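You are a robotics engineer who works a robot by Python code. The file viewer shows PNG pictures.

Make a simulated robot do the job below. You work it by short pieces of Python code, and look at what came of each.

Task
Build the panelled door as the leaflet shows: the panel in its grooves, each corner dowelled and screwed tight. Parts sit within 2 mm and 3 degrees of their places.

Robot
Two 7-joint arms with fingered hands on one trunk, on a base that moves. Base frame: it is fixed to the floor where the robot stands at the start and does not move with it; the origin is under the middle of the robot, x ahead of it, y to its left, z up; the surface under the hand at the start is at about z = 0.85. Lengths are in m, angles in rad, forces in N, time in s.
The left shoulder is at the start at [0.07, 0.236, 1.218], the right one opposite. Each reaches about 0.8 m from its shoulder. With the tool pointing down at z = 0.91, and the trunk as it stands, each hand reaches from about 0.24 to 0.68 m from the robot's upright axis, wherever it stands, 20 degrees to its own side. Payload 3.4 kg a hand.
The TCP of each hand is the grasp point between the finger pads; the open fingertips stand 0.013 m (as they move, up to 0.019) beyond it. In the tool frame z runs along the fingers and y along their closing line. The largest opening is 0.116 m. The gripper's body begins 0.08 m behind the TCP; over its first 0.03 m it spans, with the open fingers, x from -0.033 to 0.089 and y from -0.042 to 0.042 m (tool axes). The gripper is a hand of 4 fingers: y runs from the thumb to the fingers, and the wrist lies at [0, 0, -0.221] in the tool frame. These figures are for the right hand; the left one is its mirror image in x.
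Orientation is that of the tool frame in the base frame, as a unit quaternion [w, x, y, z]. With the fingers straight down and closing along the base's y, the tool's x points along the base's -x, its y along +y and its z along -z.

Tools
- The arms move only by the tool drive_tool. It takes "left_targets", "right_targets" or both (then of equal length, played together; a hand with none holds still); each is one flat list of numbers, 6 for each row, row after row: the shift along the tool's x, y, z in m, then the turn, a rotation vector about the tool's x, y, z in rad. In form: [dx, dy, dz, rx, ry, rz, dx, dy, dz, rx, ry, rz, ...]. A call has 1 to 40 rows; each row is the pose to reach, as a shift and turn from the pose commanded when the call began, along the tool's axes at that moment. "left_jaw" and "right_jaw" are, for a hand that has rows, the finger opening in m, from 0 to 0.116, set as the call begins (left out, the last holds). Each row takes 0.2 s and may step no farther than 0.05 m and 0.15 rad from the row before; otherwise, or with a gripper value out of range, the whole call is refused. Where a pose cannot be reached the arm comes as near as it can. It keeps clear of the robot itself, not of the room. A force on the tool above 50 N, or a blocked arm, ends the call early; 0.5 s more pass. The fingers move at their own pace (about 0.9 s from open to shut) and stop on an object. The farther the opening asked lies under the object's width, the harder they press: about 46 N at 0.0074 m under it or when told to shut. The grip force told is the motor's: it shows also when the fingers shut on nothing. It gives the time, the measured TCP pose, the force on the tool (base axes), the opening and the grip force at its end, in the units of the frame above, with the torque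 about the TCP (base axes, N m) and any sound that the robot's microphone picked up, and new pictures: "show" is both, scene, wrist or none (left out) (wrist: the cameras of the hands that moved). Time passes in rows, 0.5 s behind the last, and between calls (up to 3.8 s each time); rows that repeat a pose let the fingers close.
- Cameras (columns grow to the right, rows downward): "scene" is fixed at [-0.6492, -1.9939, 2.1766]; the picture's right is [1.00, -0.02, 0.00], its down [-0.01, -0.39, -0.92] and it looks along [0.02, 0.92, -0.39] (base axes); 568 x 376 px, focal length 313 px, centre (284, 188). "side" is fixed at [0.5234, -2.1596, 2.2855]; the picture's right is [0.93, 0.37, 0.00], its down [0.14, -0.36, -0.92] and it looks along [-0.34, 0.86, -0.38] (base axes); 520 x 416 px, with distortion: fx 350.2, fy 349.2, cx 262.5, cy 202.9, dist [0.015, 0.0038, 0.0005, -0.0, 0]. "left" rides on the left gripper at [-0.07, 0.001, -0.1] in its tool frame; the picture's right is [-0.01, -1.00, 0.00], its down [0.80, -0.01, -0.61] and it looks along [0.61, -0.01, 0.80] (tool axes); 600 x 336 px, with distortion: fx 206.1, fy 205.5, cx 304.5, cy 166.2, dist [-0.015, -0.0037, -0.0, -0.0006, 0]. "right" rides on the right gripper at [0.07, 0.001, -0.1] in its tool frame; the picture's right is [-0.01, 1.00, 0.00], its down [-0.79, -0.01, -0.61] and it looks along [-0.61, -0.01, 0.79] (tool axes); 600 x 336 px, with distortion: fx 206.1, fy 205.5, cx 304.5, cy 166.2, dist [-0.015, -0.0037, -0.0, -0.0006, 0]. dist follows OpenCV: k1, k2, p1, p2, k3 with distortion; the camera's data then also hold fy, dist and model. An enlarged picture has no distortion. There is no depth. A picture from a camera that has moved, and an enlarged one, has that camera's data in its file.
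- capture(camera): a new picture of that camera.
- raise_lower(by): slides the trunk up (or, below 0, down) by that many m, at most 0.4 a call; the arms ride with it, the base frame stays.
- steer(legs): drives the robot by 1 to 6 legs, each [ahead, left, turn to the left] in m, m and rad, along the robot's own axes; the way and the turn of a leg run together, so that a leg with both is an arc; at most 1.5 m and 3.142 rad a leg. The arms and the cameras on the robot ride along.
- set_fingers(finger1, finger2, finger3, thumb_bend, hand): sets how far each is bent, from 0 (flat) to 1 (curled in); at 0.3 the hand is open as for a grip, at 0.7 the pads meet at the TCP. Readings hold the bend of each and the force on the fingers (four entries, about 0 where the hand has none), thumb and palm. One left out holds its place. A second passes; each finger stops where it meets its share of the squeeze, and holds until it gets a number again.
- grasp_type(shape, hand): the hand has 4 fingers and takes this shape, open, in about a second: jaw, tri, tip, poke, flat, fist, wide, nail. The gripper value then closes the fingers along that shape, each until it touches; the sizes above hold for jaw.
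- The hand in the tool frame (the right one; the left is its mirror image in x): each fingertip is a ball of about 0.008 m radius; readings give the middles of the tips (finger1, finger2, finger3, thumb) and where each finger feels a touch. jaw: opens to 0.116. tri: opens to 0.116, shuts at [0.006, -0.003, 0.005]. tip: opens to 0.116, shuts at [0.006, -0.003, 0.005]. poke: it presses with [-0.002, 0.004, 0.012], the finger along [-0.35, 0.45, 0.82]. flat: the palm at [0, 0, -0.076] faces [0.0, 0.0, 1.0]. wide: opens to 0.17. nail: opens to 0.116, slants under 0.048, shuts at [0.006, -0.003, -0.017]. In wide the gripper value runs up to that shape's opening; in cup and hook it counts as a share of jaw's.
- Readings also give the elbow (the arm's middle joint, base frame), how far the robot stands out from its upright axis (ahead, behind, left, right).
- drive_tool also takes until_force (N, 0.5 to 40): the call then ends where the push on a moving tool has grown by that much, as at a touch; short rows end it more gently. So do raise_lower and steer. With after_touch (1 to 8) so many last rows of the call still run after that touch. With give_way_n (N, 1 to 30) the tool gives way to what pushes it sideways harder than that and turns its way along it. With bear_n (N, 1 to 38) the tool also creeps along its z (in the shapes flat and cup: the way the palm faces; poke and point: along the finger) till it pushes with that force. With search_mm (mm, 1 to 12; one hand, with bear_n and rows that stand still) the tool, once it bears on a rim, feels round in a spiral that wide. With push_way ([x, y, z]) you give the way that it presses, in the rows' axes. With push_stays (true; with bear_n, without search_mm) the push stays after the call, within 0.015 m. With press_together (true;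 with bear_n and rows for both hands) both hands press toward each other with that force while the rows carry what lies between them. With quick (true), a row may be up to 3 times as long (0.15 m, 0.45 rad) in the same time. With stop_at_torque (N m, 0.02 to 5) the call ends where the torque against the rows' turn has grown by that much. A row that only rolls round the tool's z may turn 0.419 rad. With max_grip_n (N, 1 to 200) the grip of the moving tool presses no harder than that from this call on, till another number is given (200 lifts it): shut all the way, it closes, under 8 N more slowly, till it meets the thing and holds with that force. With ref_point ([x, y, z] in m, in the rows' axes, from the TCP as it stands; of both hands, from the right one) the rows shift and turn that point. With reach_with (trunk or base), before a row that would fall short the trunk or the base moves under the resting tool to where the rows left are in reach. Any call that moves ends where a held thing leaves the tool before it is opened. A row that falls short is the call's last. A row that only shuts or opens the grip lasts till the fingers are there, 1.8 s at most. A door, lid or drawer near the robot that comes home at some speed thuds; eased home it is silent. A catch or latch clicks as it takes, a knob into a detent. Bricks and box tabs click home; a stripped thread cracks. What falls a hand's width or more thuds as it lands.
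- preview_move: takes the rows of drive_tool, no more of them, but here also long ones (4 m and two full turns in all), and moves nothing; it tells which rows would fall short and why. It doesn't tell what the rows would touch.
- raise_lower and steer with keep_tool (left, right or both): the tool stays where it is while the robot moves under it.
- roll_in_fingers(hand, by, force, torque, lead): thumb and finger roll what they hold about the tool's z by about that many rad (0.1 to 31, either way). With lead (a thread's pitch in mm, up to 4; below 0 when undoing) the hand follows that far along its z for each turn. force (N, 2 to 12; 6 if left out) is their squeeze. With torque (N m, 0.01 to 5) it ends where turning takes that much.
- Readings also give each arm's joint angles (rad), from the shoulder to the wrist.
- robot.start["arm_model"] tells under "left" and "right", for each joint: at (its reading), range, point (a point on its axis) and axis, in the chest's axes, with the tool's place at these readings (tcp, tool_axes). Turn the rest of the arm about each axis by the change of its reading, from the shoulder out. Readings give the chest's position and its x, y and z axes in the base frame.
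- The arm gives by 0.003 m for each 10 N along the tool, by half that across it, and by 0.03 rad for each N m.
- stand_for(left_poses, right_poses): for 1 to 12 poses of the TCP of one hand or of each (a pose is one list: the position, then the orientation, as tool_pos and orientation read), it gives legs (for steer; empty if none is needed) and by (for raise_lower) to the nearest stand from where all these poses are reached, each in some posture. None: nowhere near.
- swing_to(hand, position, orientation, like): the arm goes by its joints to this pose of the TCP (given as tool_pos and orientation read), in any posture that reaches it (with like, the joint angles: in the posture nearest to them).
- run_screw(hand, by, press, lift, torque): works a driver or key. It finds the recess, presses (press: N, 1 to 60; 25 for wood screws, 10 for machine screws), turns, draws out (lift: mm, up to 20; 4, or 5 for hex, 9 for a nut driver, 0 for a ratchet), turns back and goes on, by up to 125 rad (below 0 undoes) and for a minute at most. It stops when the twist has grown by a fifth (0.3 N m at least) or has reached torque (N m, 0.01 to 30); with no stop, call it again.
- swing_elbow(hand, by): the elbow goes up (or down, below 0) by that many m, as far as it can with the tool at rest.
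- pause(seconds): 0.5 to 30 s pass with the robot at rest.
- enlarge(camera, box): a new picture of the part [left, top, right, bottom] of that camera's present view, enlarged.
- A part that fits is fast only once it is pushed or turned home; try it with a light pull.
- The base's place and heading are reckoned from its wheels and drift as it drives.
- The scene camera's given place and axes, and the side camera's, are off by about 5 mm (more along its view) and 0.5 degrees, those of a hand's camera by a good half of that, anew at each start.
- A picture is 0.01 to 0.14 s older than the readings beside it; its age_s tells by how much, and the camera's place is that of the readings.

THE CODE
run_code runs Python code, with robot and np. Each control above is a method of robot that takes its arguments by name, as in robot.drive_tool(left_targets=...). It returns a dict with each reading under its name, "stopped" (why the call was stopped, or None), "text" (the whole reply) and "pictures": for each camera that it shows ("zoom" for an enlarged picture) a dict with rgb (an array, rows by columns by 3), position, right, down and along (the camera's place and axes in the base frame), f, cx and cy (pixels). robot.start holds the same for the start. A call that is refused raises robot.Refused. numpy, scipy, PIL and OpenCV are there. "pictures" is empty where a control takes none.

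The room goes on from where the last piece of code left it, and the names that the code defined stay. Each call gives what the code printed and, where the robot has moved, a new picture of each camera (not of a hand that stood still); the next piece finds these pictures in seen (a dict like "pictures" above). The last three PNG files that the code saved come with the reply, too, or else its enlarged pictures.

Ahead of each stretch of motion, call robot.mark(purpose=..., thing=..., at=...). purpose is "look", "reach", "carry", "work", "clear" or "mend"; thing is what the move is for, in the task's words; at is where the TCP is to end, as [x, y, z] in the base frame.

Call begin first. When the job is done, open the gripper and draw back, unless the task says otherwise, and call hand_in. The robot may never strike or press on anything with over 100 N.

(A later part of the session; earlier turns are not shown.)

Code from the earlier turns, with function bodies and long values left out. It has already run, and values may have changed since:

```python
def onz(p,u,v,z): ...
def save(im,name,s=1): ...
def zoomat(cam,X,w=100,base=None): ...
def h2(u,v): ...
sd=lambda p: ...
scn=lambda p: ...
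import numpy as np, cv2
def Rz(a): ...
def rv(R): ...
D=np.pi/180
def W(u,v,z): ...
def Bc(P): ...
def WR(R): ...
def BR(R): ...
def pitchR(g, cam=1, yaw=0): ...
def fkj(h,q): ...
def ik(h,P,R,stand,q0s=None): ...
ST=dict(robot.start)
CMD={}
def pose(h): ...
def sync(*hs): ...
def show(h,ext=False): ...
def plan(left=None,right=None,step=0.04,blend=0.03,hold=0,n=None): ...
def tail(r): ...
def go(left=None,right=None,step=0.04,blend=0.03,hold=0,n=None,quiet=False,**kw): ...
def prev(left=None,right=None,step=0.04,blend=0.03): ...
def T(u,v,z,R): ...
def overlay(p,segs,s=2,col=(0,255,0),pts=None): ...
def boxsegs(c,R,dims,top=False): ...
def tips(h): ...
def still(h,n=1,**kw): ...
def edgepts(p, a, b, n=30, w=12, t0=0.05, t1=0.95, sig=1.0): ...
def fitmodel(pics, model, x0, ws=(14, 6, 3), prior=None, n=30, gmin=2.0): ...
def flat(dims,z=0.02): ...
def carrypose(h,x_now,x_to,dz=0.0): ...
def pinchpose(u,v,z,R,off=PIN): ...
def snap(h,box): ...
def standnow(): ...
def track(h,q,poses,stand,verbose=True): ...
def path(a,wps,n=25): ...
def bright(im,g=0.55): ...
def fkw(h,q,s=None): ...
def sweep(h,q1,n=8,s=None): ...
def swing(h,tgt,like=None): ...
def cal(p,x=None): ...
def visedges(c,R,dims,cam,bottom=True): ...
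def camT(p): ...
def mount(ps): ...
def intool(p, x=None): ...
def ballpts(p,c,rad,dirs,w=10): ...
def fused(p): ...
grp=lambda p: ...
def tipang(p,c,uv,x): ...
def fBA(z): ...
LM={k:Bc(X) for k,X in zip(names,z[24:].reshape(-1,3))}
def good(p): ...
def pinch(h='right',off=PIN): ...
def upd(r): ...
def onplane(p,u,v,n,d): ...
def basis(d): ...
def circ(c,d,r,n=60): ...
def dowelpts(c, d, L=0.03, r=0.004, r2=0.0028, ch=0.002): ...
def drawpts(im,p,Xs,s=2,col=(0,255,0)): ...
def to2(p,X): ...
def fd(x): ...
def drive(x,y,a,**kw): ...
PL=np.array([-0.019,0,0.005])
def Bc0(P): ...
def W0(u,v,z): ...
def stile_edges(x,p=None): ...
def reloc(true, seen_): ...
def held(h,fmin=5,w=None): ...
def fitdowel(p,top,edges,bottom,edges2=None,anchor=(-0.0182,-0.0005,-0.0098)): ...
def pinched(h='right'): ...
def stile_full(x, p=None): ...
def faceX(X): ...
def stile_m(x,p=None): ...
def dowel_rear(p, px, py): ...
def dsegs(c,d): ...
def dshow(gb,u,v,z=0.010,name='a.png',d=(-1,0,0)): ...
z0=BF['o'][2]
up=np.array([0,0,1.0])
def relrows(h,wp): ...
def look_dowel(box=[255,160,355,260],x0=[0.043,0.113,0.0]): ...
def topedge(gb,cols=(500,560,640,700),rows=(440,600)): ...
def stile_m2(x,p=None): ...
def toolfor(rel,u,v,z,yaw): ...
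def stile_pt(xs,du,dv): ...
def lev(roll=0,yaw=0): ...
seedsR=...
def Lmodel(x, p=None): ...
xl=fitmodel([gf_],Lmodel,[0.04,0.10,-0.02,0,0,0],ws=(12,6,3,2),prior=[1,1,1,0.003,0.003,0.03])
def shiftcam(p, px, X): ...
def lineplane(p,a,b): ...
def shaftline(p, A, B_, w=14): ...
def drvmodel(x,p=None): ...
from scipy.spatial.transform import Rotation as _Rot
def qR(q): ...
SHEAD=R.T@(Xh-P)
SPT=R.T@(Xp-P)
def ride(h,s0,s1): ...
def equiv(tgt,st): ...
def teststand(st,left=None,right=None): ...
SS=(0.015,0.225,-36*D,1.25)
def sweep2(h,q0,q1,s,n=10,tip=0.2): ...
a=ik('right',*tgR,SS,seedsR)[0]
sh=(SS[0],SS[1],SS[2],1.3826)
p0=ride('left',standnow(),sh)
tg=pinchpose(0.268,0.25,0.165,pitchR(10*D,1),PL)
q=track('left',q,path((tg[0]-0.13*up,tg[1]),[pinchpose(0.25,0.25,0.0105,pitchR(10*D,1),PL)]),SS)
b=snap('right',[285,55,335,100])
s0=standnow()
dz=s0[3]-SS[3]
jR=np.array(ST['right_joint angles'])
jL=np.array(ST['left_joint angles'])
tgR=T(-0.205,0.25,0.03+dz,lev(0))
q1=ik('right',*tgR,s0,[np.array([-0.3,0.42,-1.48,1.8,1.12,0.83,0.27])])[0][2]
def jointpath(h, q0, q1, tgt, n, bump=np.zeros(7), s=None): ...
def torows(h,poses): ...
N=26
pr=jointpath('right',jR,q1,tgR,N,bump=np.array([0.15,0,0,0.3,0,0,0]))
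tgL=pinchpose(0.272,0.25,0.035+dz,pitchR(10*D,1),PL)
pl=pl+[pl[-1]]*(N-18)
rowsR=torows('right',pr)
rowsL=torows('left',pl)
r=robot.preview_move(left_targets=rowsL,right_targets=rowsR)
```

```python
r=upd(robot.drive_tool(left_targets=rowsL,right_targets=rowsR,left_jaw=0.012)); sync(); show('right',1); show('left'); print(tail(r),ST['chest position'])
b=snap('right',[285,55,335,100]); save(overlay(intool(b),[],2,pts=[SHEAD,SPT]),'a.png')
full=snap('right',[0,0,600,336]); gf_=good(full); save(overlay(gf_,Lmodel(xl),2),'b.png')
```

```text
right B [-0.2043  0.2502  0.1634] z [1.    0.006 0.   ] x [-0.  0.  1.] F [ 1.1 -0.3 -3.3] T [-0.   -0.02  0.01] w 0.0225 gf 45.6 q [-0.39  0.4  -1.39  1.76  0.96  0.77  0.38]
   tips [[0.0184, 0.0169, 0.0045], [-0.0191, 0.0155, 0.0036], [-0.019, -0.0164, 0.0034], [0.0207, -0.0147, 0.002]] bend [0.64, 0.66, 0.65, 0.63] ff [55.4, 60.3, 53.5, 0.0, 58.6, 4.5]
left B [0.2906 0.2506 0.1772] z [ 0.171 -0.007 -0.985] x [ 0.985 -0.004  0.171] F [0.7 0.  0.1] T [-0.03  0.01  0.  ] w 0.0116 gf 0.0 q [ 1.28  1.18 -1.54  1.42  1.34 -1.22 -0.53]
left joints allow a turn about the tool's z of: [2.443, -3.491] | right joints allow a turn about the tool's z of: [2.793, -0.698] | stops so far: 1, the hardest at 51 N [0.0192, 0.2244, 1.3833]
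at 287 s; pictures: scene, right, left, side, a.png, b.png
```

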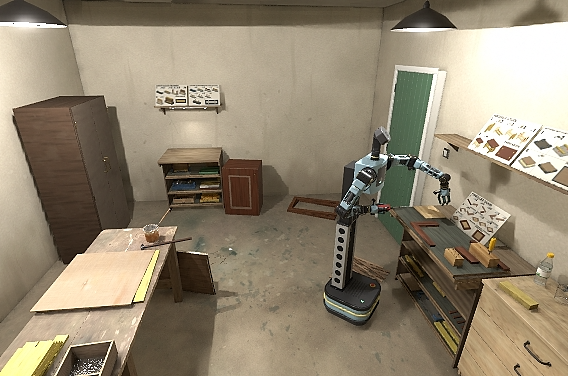

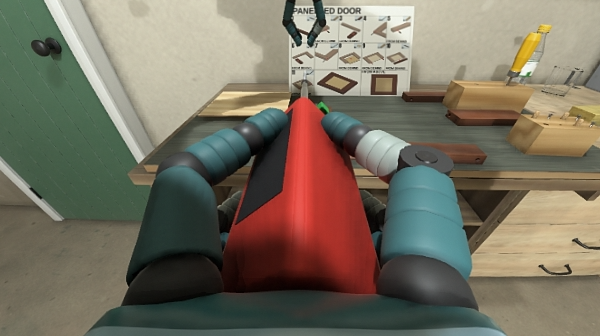

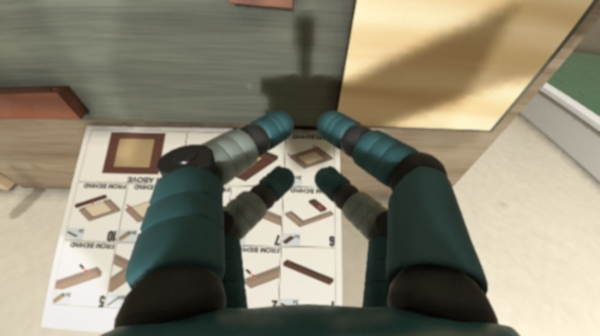

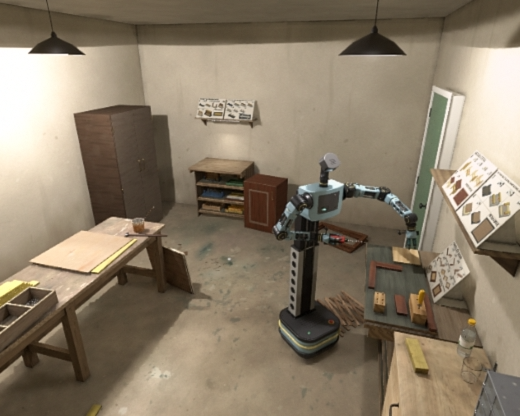

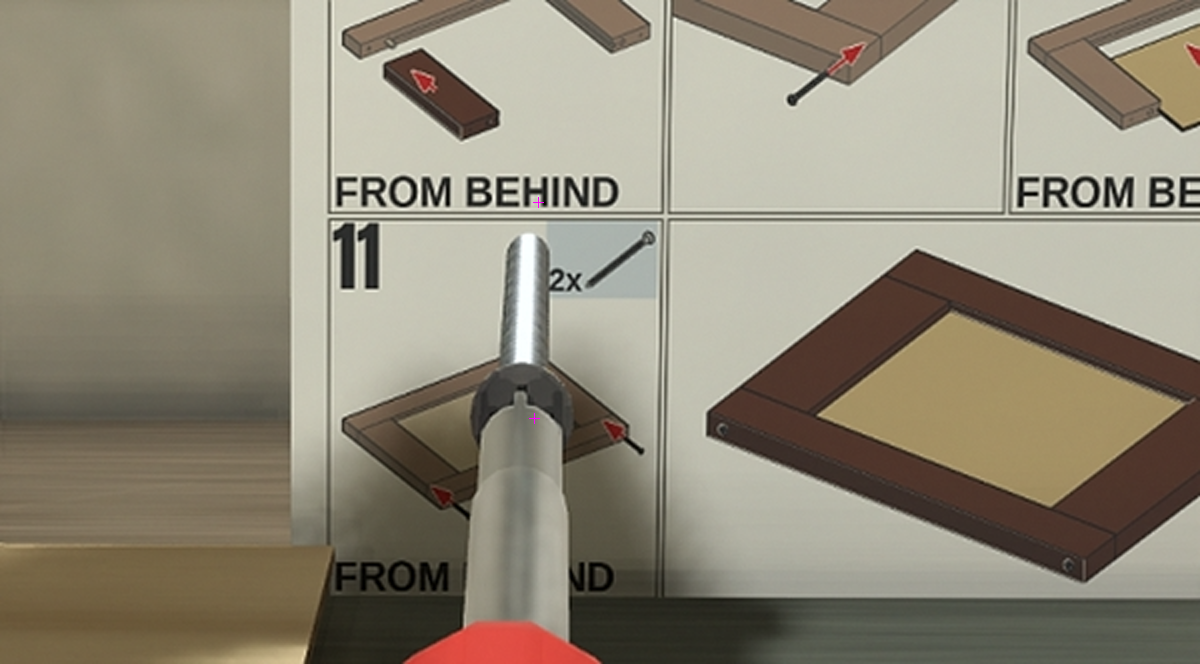

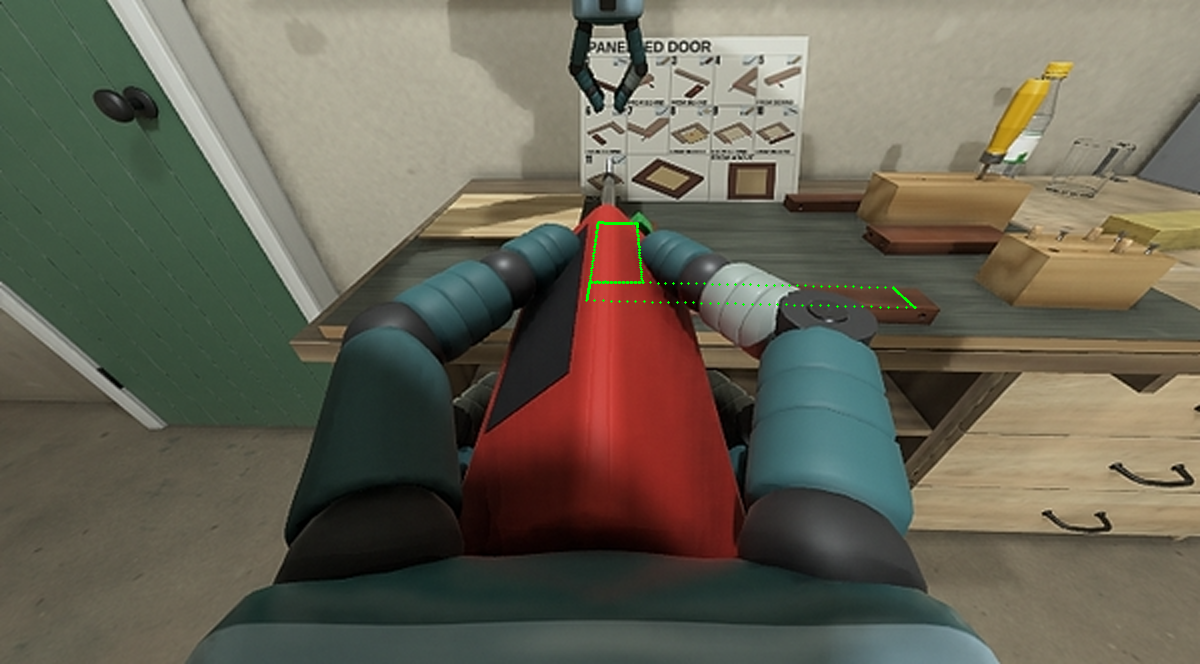

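```python
r=upd(robot.raise_lower(by=-0.133)); sync(); show('right'); show('left'); print(ST['chest position'])
full=snap('right',[0,0,600,336]); gf_=good(full); save(overlay(gf_,Lmodel(xl),2),'b.png')
b=snap('right',[255,30,385,110]); gb=good(b); save(bright(gb,0.8),'a.png',2)
zc=scn(zoomat('scene',W0(0.1,0.2,0.02),70)); save(zc,'c.png',2)
print(LM)
```

```text
right B [-0.2054  0.2492  0.0306] z [ 1.     0.003 -0.   ] x [-0.  0.  1.] F [ 0.3 -0.2 -4.4] T [ 0.01 -0.05  0.04] w 0.0225 gf 45.7 q [-0.4   0.4  -1.38  1.76  0.95  0.77  0.39]
left B [0.2904 0.2518 0.0441] z [ 0.173 -0.007 -0.985] x [ 0.985 -0.004  0.173] F [-0.5  0.2  0.1] T [ 0.    0.01 -0.01] w 0.0116 gf 0.0 q [ 1.31  1.18 -1.59  1.43  1.35 -1.21 -0.52]
[0.0185, 0.2241, 1.251]
{'nlt': array([ 0.0476, -0.19  ,  0.0609]), 'flt': array([ 0.1077, -0.19  ,  0.0609]), 'frt': array([ 0.1078, -0.3101,  0.0612]), 's_nl': array([ 0.0627, -0.2351,  0.07  ]), 's_fl': array([ 0.0928, -0.2351,  0.0699]), 's_fr': array([ 0.0928, -0.2951,  0.0702]), 'd_nl': array([ 0.063 , -0.2046,  0.0751]), 'd_nr': array([ 0.0628, -0.2647,  0.0753]), 'd_fl': array([ 0.0923, -0.2055,  0.0748]), 'd_fr': array([ 0.0924, -0.2654,  0.0753]), 'ra_nr': array([ 0.1837, -0.298 ,  0.019 ]), 'ra_fr': array([ 0.2425, -0.2967,  0.0199]), 'ra_fl': array([ 0.2382, -0.1167,  0.0192]), 'ra_nl': array([ 0.1783, -0.1183,  0.0199]), 'h_nr': array([ 0.2633, -0.3448,  0.0702]), 'h_nl': array([ 0.2632, -0.1547,  0.0701]), 'h_fl': array([ 0.3332, -0.1546,  0.0702]), 'h_fr': array([ 0.3331, -0.345 ,  0.07  ]), 'h_nrb': array([ 0.2649, -0.3463, -0.0008])}
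at 290 s; pictures: scene, right, left, side, b.png, a.png, c.png
```

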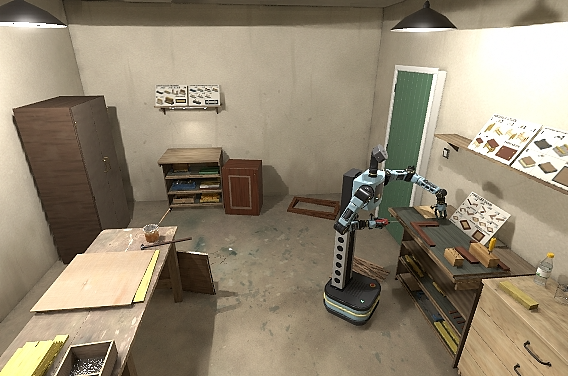

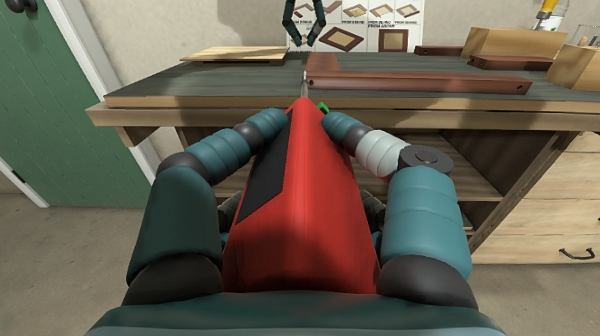

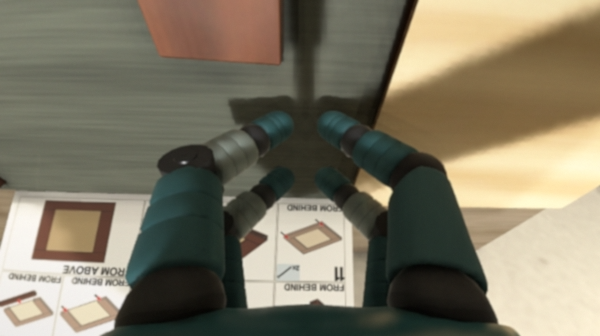

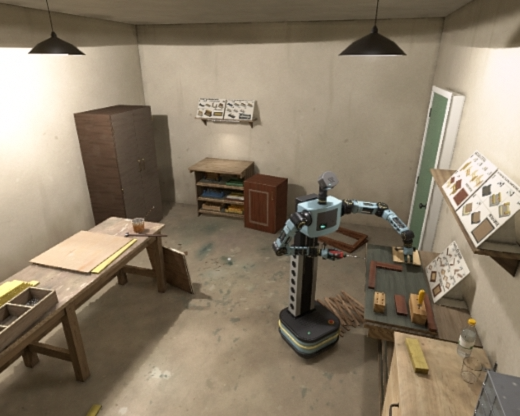

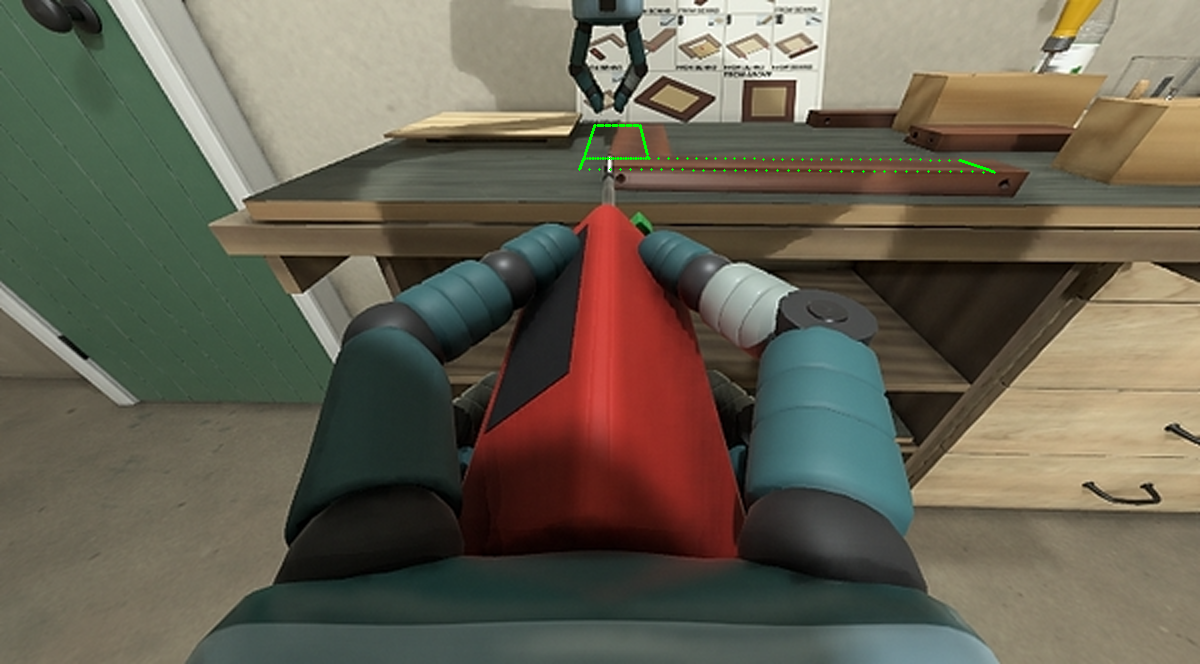

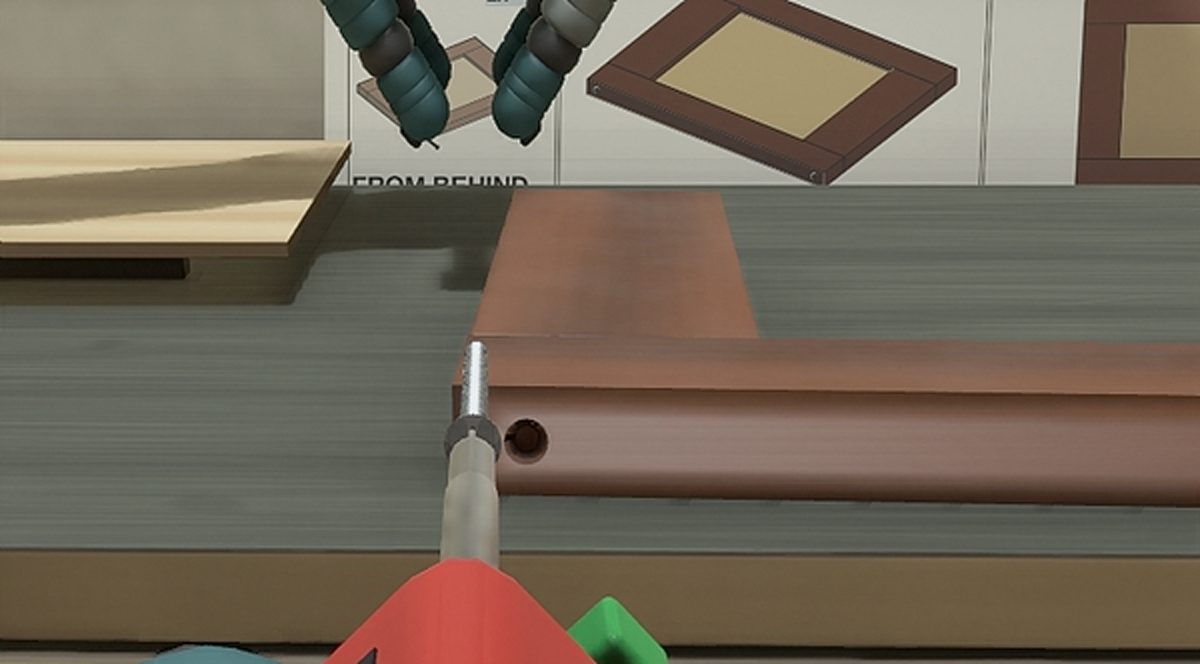

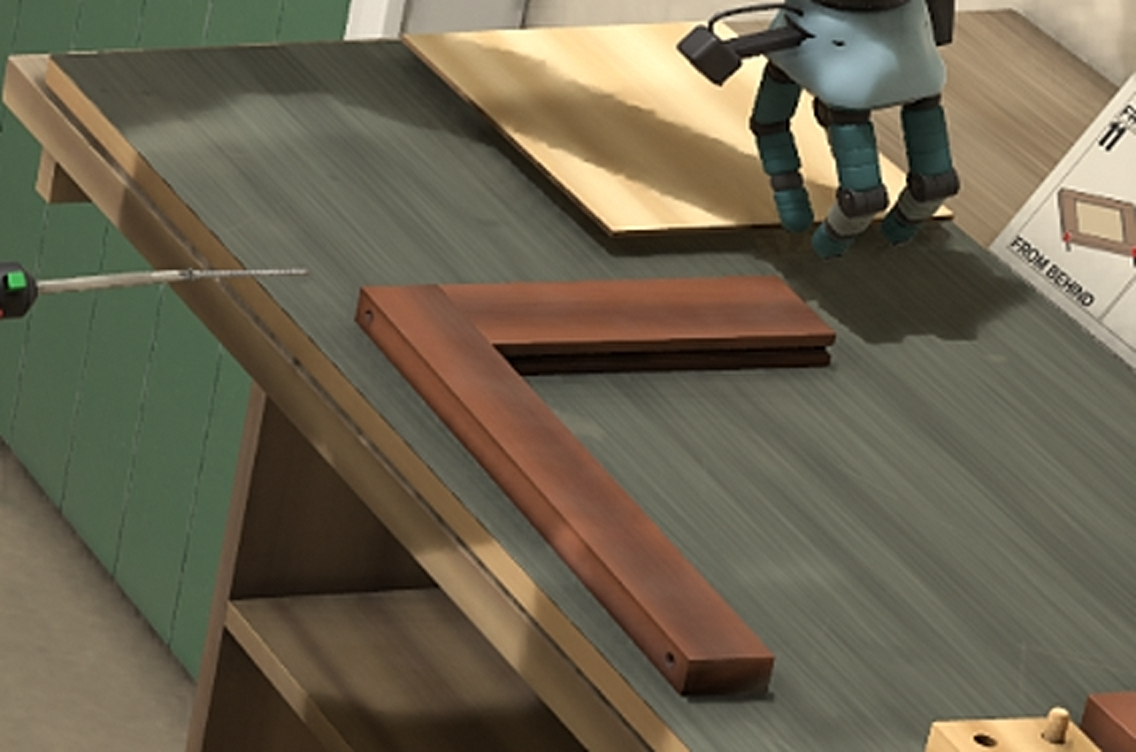

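```python
def Lfront(x,p=None):
    R_=WR(Rz(x[2])); c=W(x[0],x[1],x[3]); f=lambda a,b,z: c+R_@np.array([a,b,z])
    # origin: screw hole on the outer face, at board level
    return [(f(0,-0.02,0.02),f(0,-0.30,0.02)),(f(0,-0.02,0),f(0,-0.30,0)),(f(0,0.0145,0.003),f(0,0.0145,0.02)),(f(0,-0.3255,0.0),f(0,-0.3255,0.02)),
            (f(0.05,0.0145,0.02),f(0.22,0.0145,0.02)),(f(0.05,-0.0455,0.02),f(0.22,-0.0455,0.02)),(f(0.22,0.01,0.02),f(0.22,-0.04,0.02)),(f(0.04,-0.06,0.02),f(0.04,-0.30,0.02))]
print('hole',Bc(onz(gb,*h2(526,440),z0+0.010)))
b2=good(snap('right',[440,55,560,110]))
xh=np.array([0.022,0.236,-0.02,0.0])
xh=fitmodel([gf_],Lfront,xh,ws=(5,3,2),prior=[1,1,1,0.003])
xh=fitmodel([gb,b2],Lfront,xh,ws=(8,4,3),prior=[1,1,1,0.01])
save(overlay(gb,Lfront(xh),2,pts=[W(xh[0],xh[1],xh[3]+0.01)]+tips('left')),'a.png'); save(overlay(b2,Lfront(xh),2),'b.png')
P,R=pose('right'); print('screw point',Bc(onplane(gb,*h2(477,345),R[:,2],(P+R[:,2]*0.2008)@R[:,2])),'head',Bc(onplane(gb,*h2(473,438),R[:,2],(P+R[:,2]*0.1356)@R[:,2])))
```

```text
hole [0.0336 0.2389 0.01  ]
fit [ 0.0294  0.2399 -0.0776  0.0018] n 174 inl 171 med 0.26
fit [ 0.0273  0.2386 -0.0696  0.0015] n 140 inl 104 med 0.2
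screw point [-0.0046  0.2483  0.0356] head [-0.0698  0.2487  0.0385]
at 290 s; pictures: a.png, b.png
```

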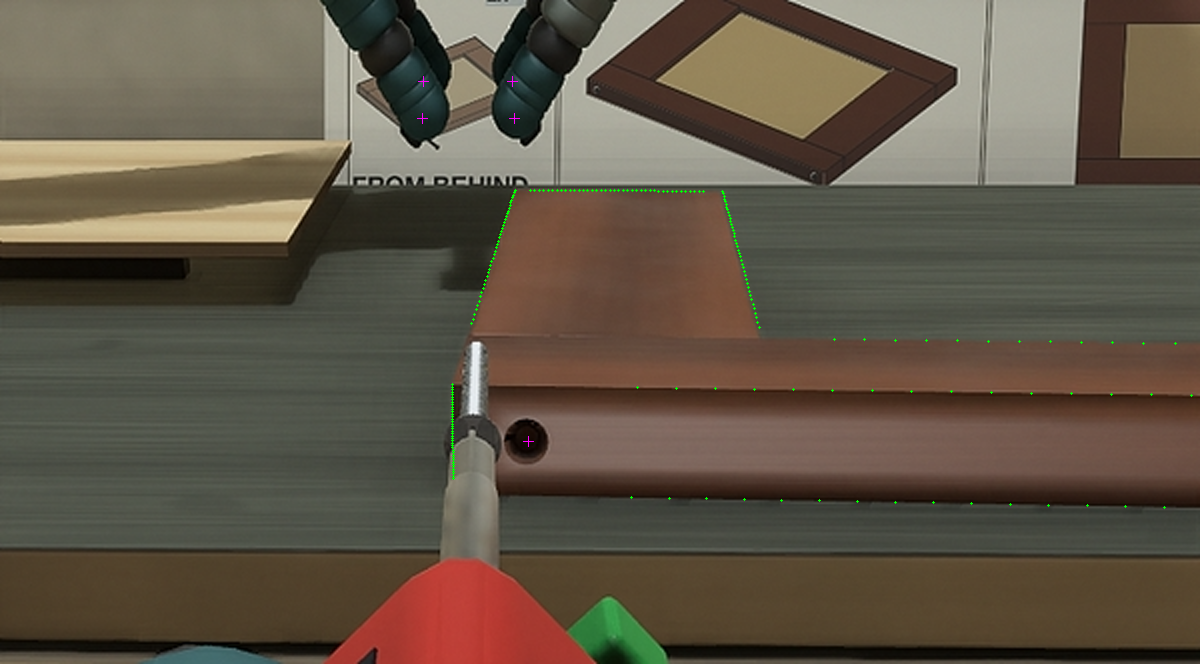

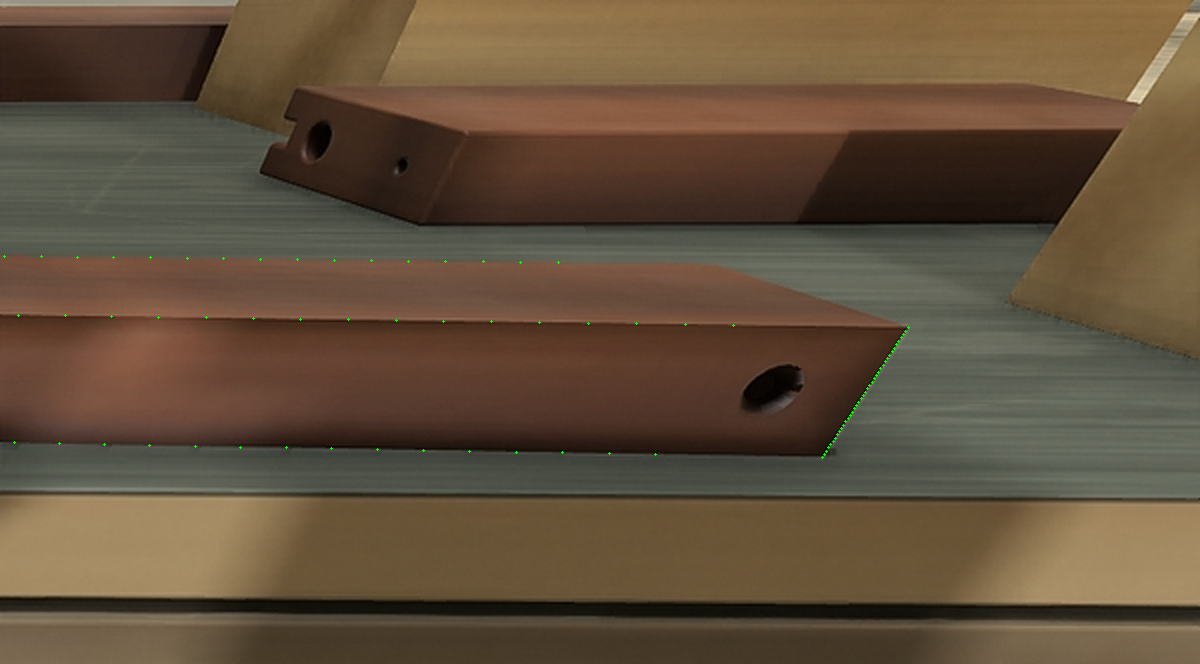

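```python
def Lpt(xh,a,b,z): return W(xh[0],xh[1],xh[3])+WR(Rz(xh[2]))@np.array([a,b,z])
P,R=pose('right'); SPT=R.T@(onplane(gb,*h2(477,345),R[:,2],(P+R[:,2]*0.2008)@R[:,2])-P); SHEAD=R.T@(onplane(gb,*h2(473,438),R[:,2],(P+R[:,2]*0.1356)@R[:,2])-P); print(SPT,SHEAD)
Rr=WR(lev(0,xh[2])); aim=lambda a,dz=0: (Lpt(xh,a,0.0003,0.0095+dz)-Rr@SPT,Rr)
Rl=WR(pitchR(10*D,1,xh[2])); back=lambda a,z: (Lpt(xh,0.22+0.008+a,-0.007,z)-Rl@PL,Rl)
robot.mark(purpose='reach',thing='back the rail, screw to its hole',at=list(aim(-0.005)[0]))
r=go(right=[aim(-0.022,0.004),aim(-0.006)],left=[back(0.012,0.022),back(0.008,0.0085),back(0.0025,0.0085)],step=0.012,blend=0.008,hold=1)
b=snap('right',[270,30,350,100]); gb=good(b); save(overlay(gb,Lfront(xh),2,pts=[Lpt(xh,0,0,0.01)]+tips('left')),'a.png')
zc=scn(zoomat('scene',W0(0.03,0.24,0.02),30)); save(zc,'c.png',2)
save(snap('left',[200,40,420,200]),'b.png',2)
```

```text
[0.005  0.0016 0.2008] [0.0079 0.0009 0.1356]
left B [0.2765 0.2138 0.017 ] z [ 0.169 -0.01  -0.986] x [ 0.984 -0.06   0.169] F [ 0.6  0.  -0.1] T [ 0.02  0.03 -0.01] w 0.0116 gf 0.2 q [ 1.27  1.08 -1.6   1.4   1.32 -1.18 -0.5 ]
   err mm [ 1.9 -0.5 -1.2] rot [0.001 0.004 0.008]
right B [-0.1778  0.2538  0.0066] z [ 0.998 -0.069 -0.006] x [0.006 0.001 1.   ] F [-0.1  0.3 -3.2] T [-0.   -0.03 -0.01] w 0.0225 gf 46.1 q [-0.35  0.26 -1.4   1.58  1.    0.86  0.38]
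   err mm [ 1.  -1.   0.7] rot [-0.001  0.006  0.001]
stopped: None | left joints allow a turn about the tool's z of: [2.443, -3.491] | right joints allow a turn about the tool's z of: [2.618, -0.524] | stops so far: 1, the hardest at 51 N
at 292 s; pictures: scene, right, left, side, a.png, c.png, b.png
```

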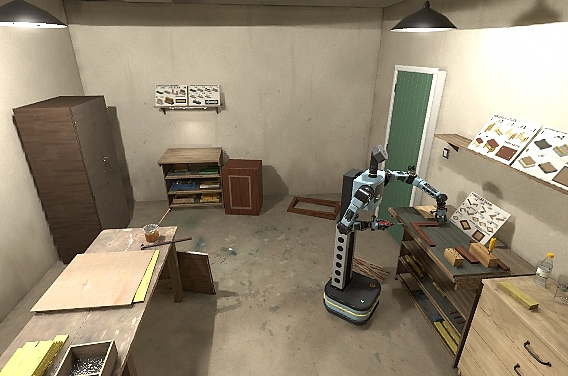

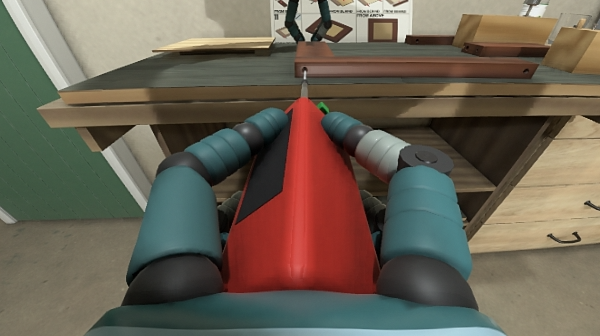

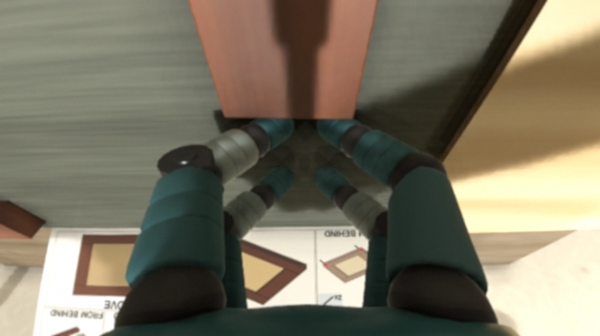

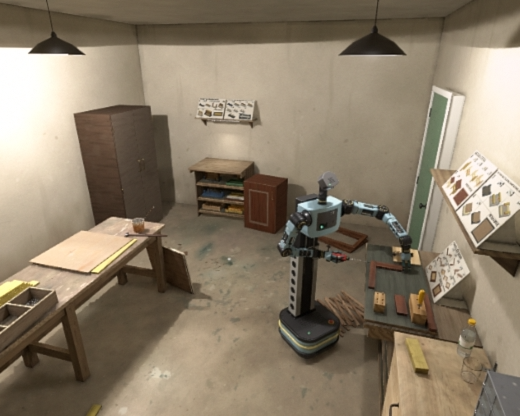

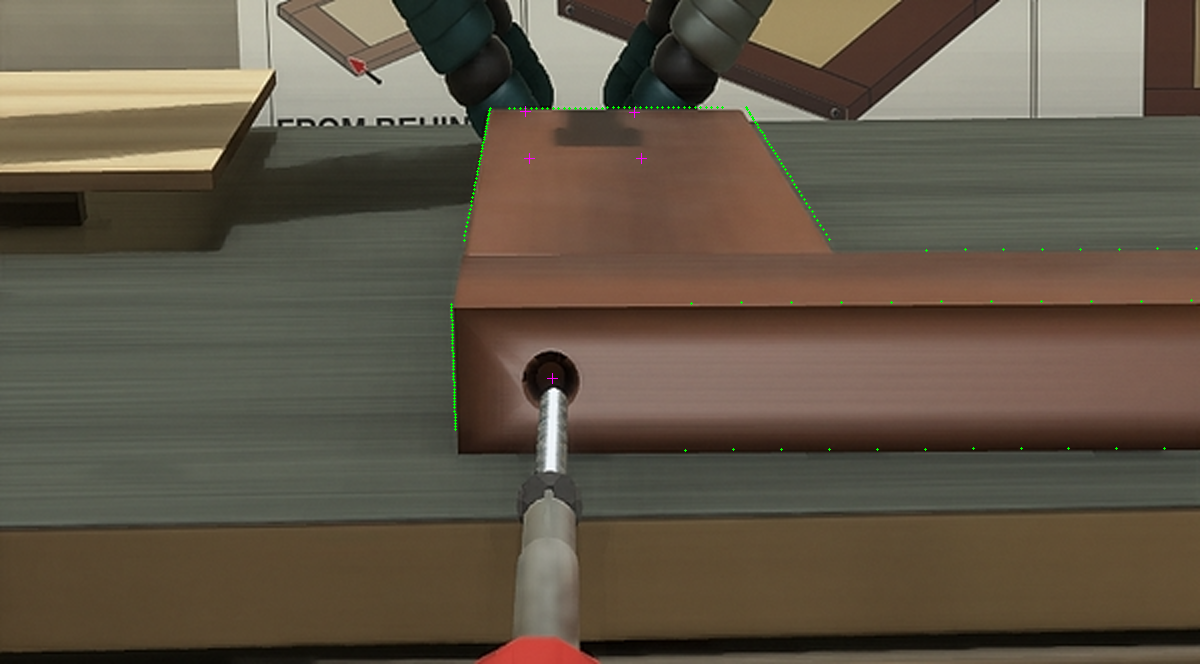

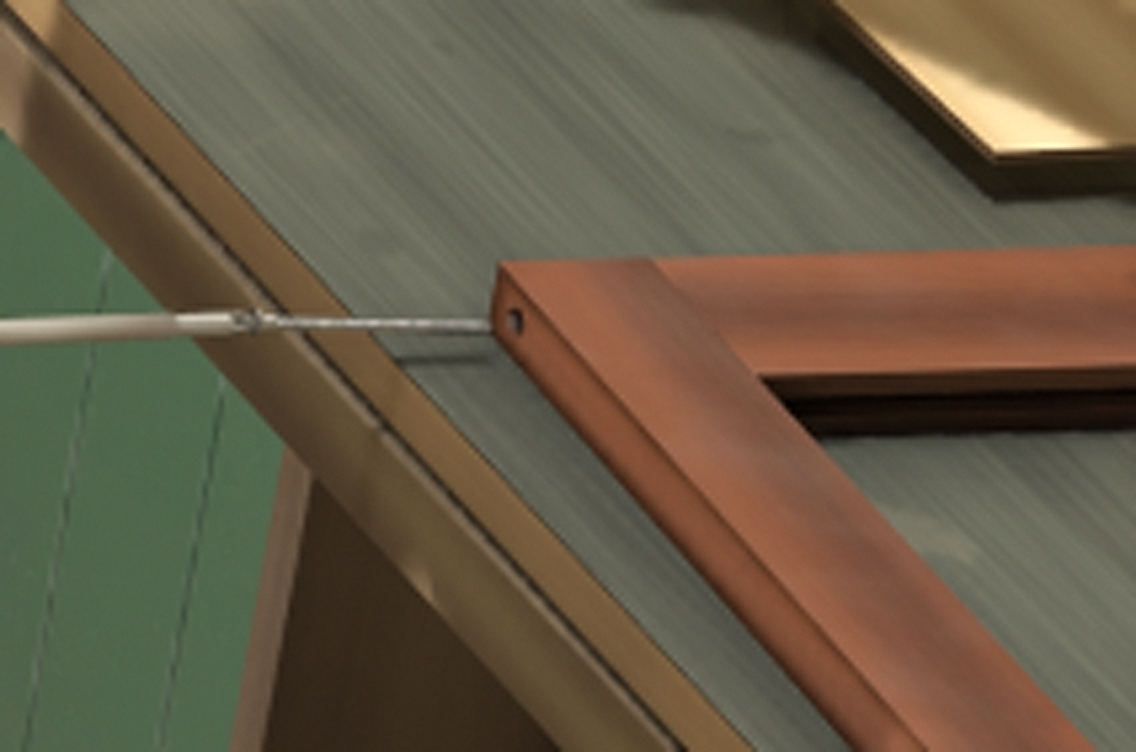

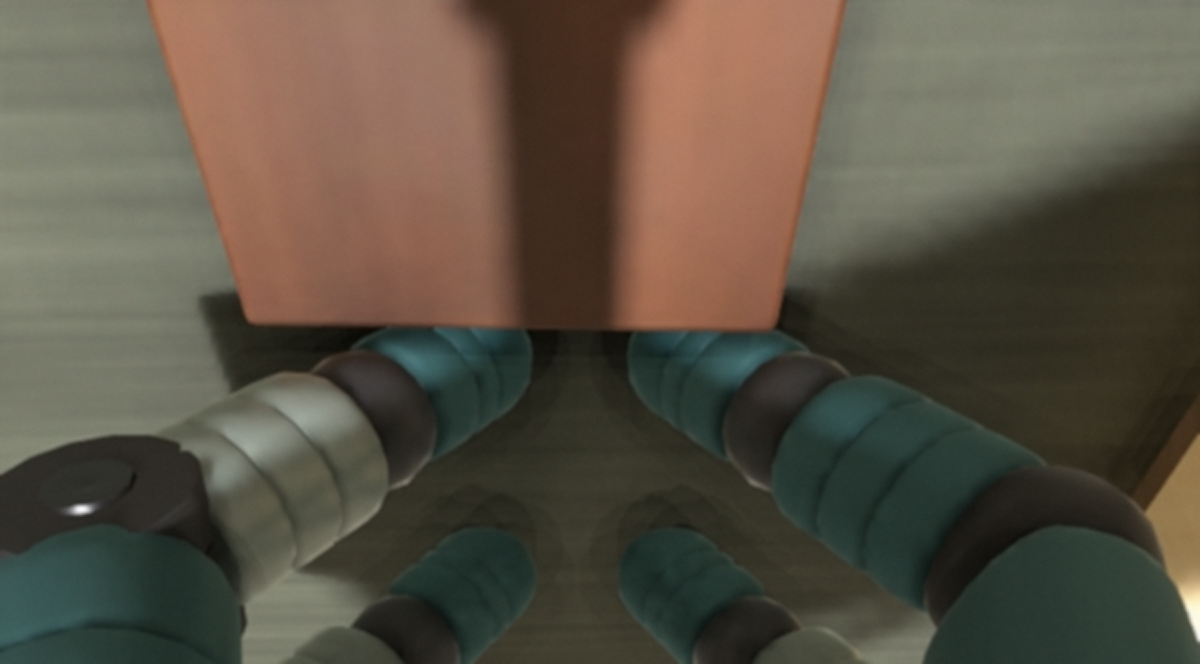

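```python
sync()
robot.mark(purpose='work',thing='drive the first screw',at=list(aim(0.065)[0]))
r=upd(robot.drive_tool(left_targets=relrows('left',[(-0.003,0.0002,0.0)]))); sync(); show('left')
r=upd(robot.run_screw(hand='right',by=125,press=25,lift=12)); sync(); show('right',1); show('left',1); print(tail(r))
b=snap('right',[260,30,360,110]); gb=good(b); save(bright(gb,0.8),'a.png',2)
zc=scn(zoomat('scene',W0(0.05,0.2,0.02),50)); save(zc,'c.png',2)
zs=sd(zoomat('side',W0(0.05,0.2,0.02),50)); save(zs,'b.png',2)
```

```text
left B [0.273  0.2144 0.0169] z [ 0.169 -0.012 -0.986] x [ 0.984 -0.062  0.169] F [1.3 0.6 0.1] T [-0.02  0.   -0.03] w 0.0115 gf 0.1 q [ 1.27  1.08 -1.6   1.41  1.31 -1.18 -0.49]
right B [-0.1091  0.2519  0.0061] z [ 0.997 -0.08  -0.003] x [0.006 0.032 0.999] F [-5.4 -0.1 -2.9] T [-0.19 -0.03 -0.11] w 0.0231 gf 46.0 q [-0.29  0.09 -1.32  1.46  1.01  0.76  0.36]
   tips [[0.0184, 0.0169, 0.0045], [-0.0191, 0.0155, 0.0036], [-0.019, -0.0164, 0.0034], [0.0207, -0.0147, 0.002]] bend [0.64, 0.66, 0.65, 0.63] ff [64.0, 68.5, 60.3, 0.1, 62.9, 6.8]
left B [0.2744 0.2148 0.0197] z [ 0.169 -0.008 -0.986] x [ 0.984 -0.061  0.169] F [ 9.8 -0.3  5.2] T [ 0.03  0.16 -0.06] w 0.0117 gf 1.2 q [ 1.28  1.08 -1.6   1.41  1.32 -1.18 -0.5 ]
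   tips [[-0.019, 0.01, 0.0039], [0.0189, 0.0117, 0.0036], [0.0194, -0.0118, 0.0044], [-0.0183, -0.011, 0.0047]] bend [0.69, 0.68, 0.68, 0.66] ff [3.4, 0.0, 0.0, 0.1, 6.5, 0.1]
stops so far: 1, the hardest at 51 N | turned: 0.0 | stopped: the driver has come to a stand: the screw is home, or wants a harder push
at 329 s; pictures: scene, right, side, a.png, c.png, b.png
```

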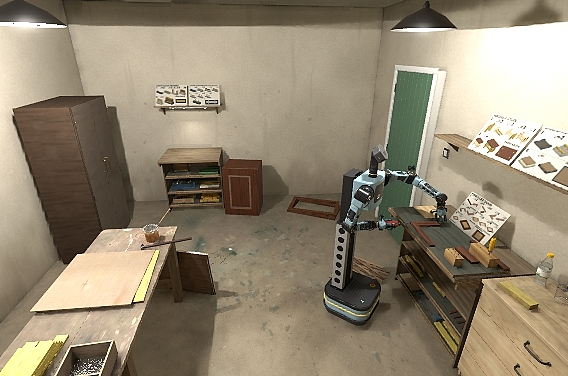

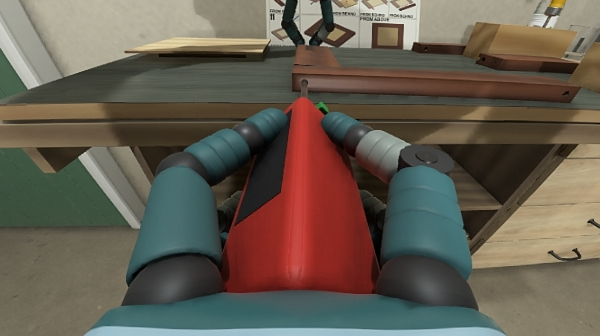

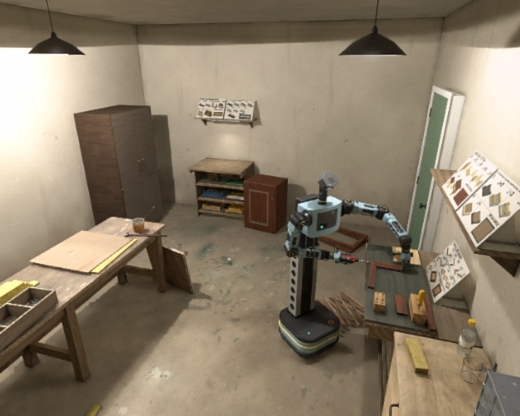

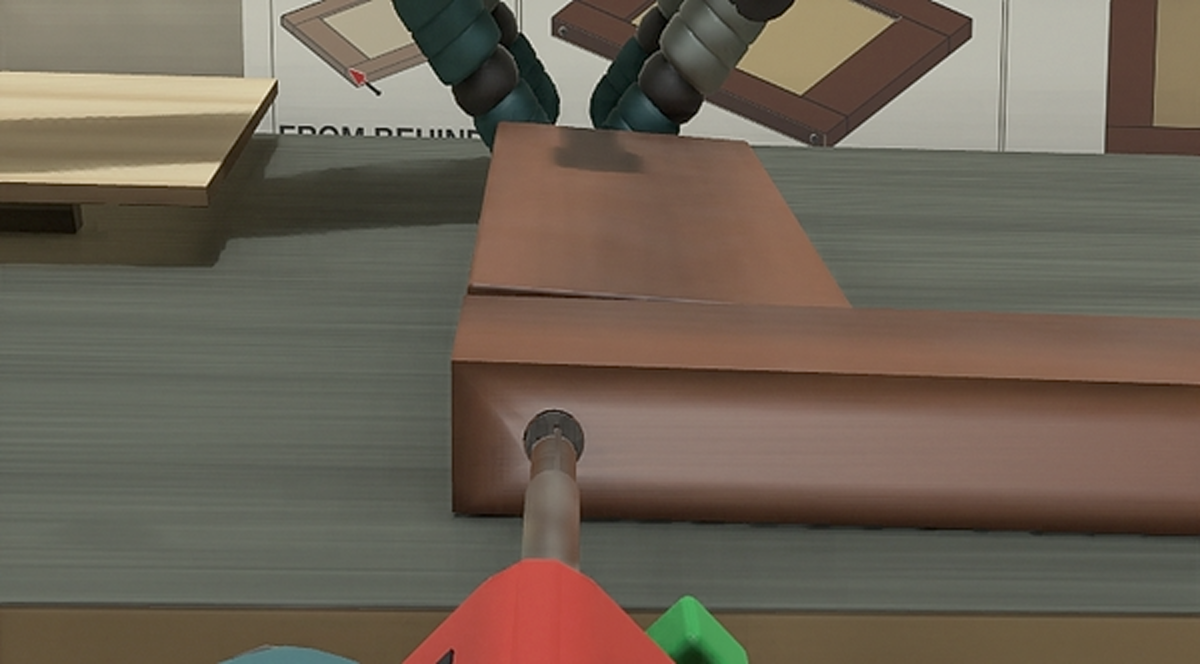

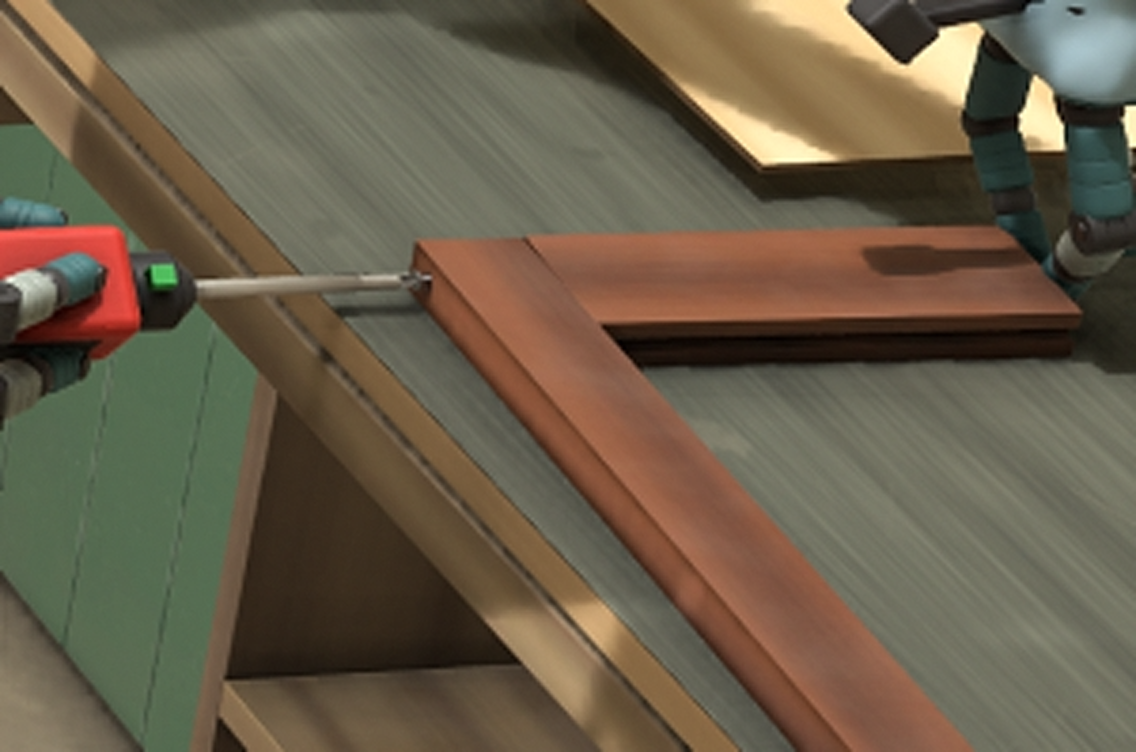

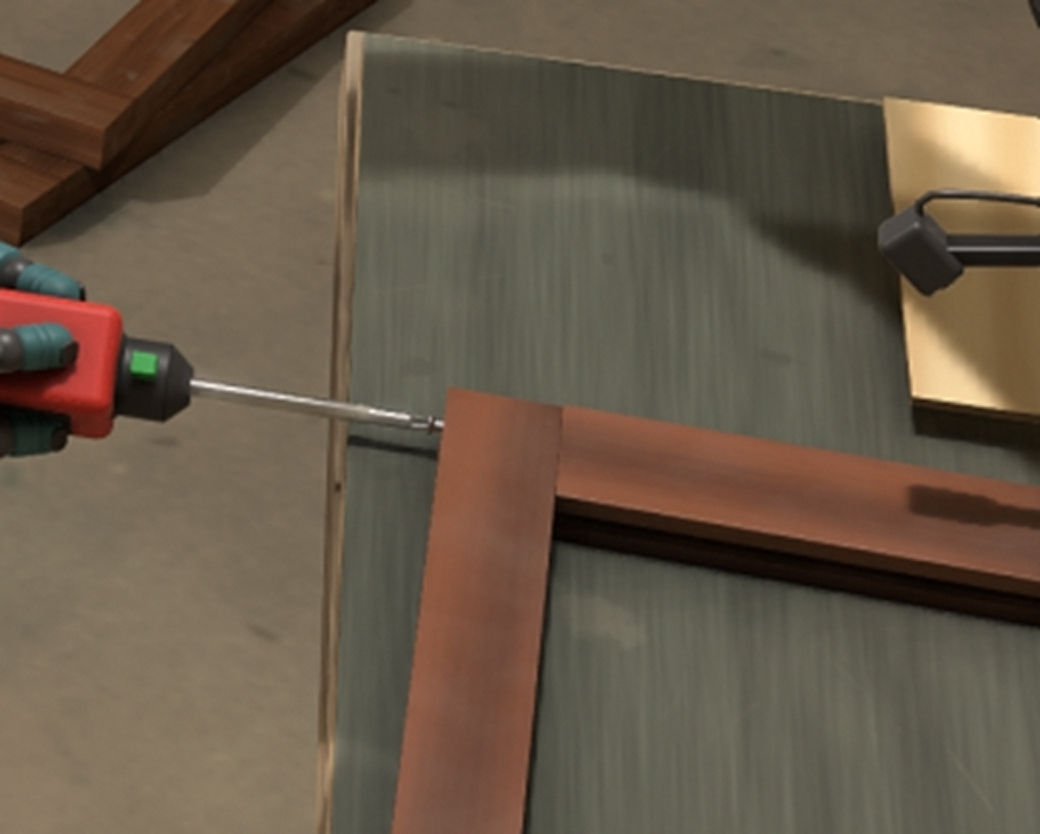

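```python
b=snap('right',[285,60,325,95]); gb=good(b); save(bright(gb,0.8),'a.png',2)
zs=sd(zoomat('side',W0(0.035,0.235,0.01),14)); save(zs,'b.png',2)
save(snap('left',[180,0,420,200]),'c.png',2)
print(r['text'][-900:])
```

```text
rip_width: 0.0231
right_grip_force: 46.0
right_shape: jaw
right_bend: [0.64, 0.66, 0.65, 0.63]
right_finger forces: [64.0, 68.5, 60.3, 0.1, 62.9, 6.8]
right_fingertips: [[0.0184, 0.0169, 0.0045], [-0.0191, 0.0155, 0.0036], [-0.019, -0.0164, 0.0034], [0.0207, -0.0147, 0.002]]
right_touch: [[0.0162, 0.0135, 0.0038], [-0.0166, 0.0132, 0.0031], [-0.0163, -0.013, 0.0034], [0.0181, -0.0114, 0.0019]]
right_joint angles: [-0.29, 0.089, -1.316, 1.457, 1.011, 0.756, 0.36]
right_elbow: [-0.1237, 0.0391, 0.9834]
trunk travel left (down, up): [-0.757, 0.183]
robot x, y, heading: [0.015, 0.2255, -0.645]
stands out: [0.58, 0.263, 0.527, 0.297]
chest position: [0.0184, 0.2248, 1.2498]
chest axes: [[0.8009, -0.5988, -0.0015], [0.5988, 0.8009, -0.0016], [0.0022, 0.0004, 1.0]]
stops so far: 1, the hardest at 51 N
turned: 0.0
stopped: the driver has come to a stand: the screw is home, or wants a harder push
at 329 s; pictures: a.png, b.png, c.png
```

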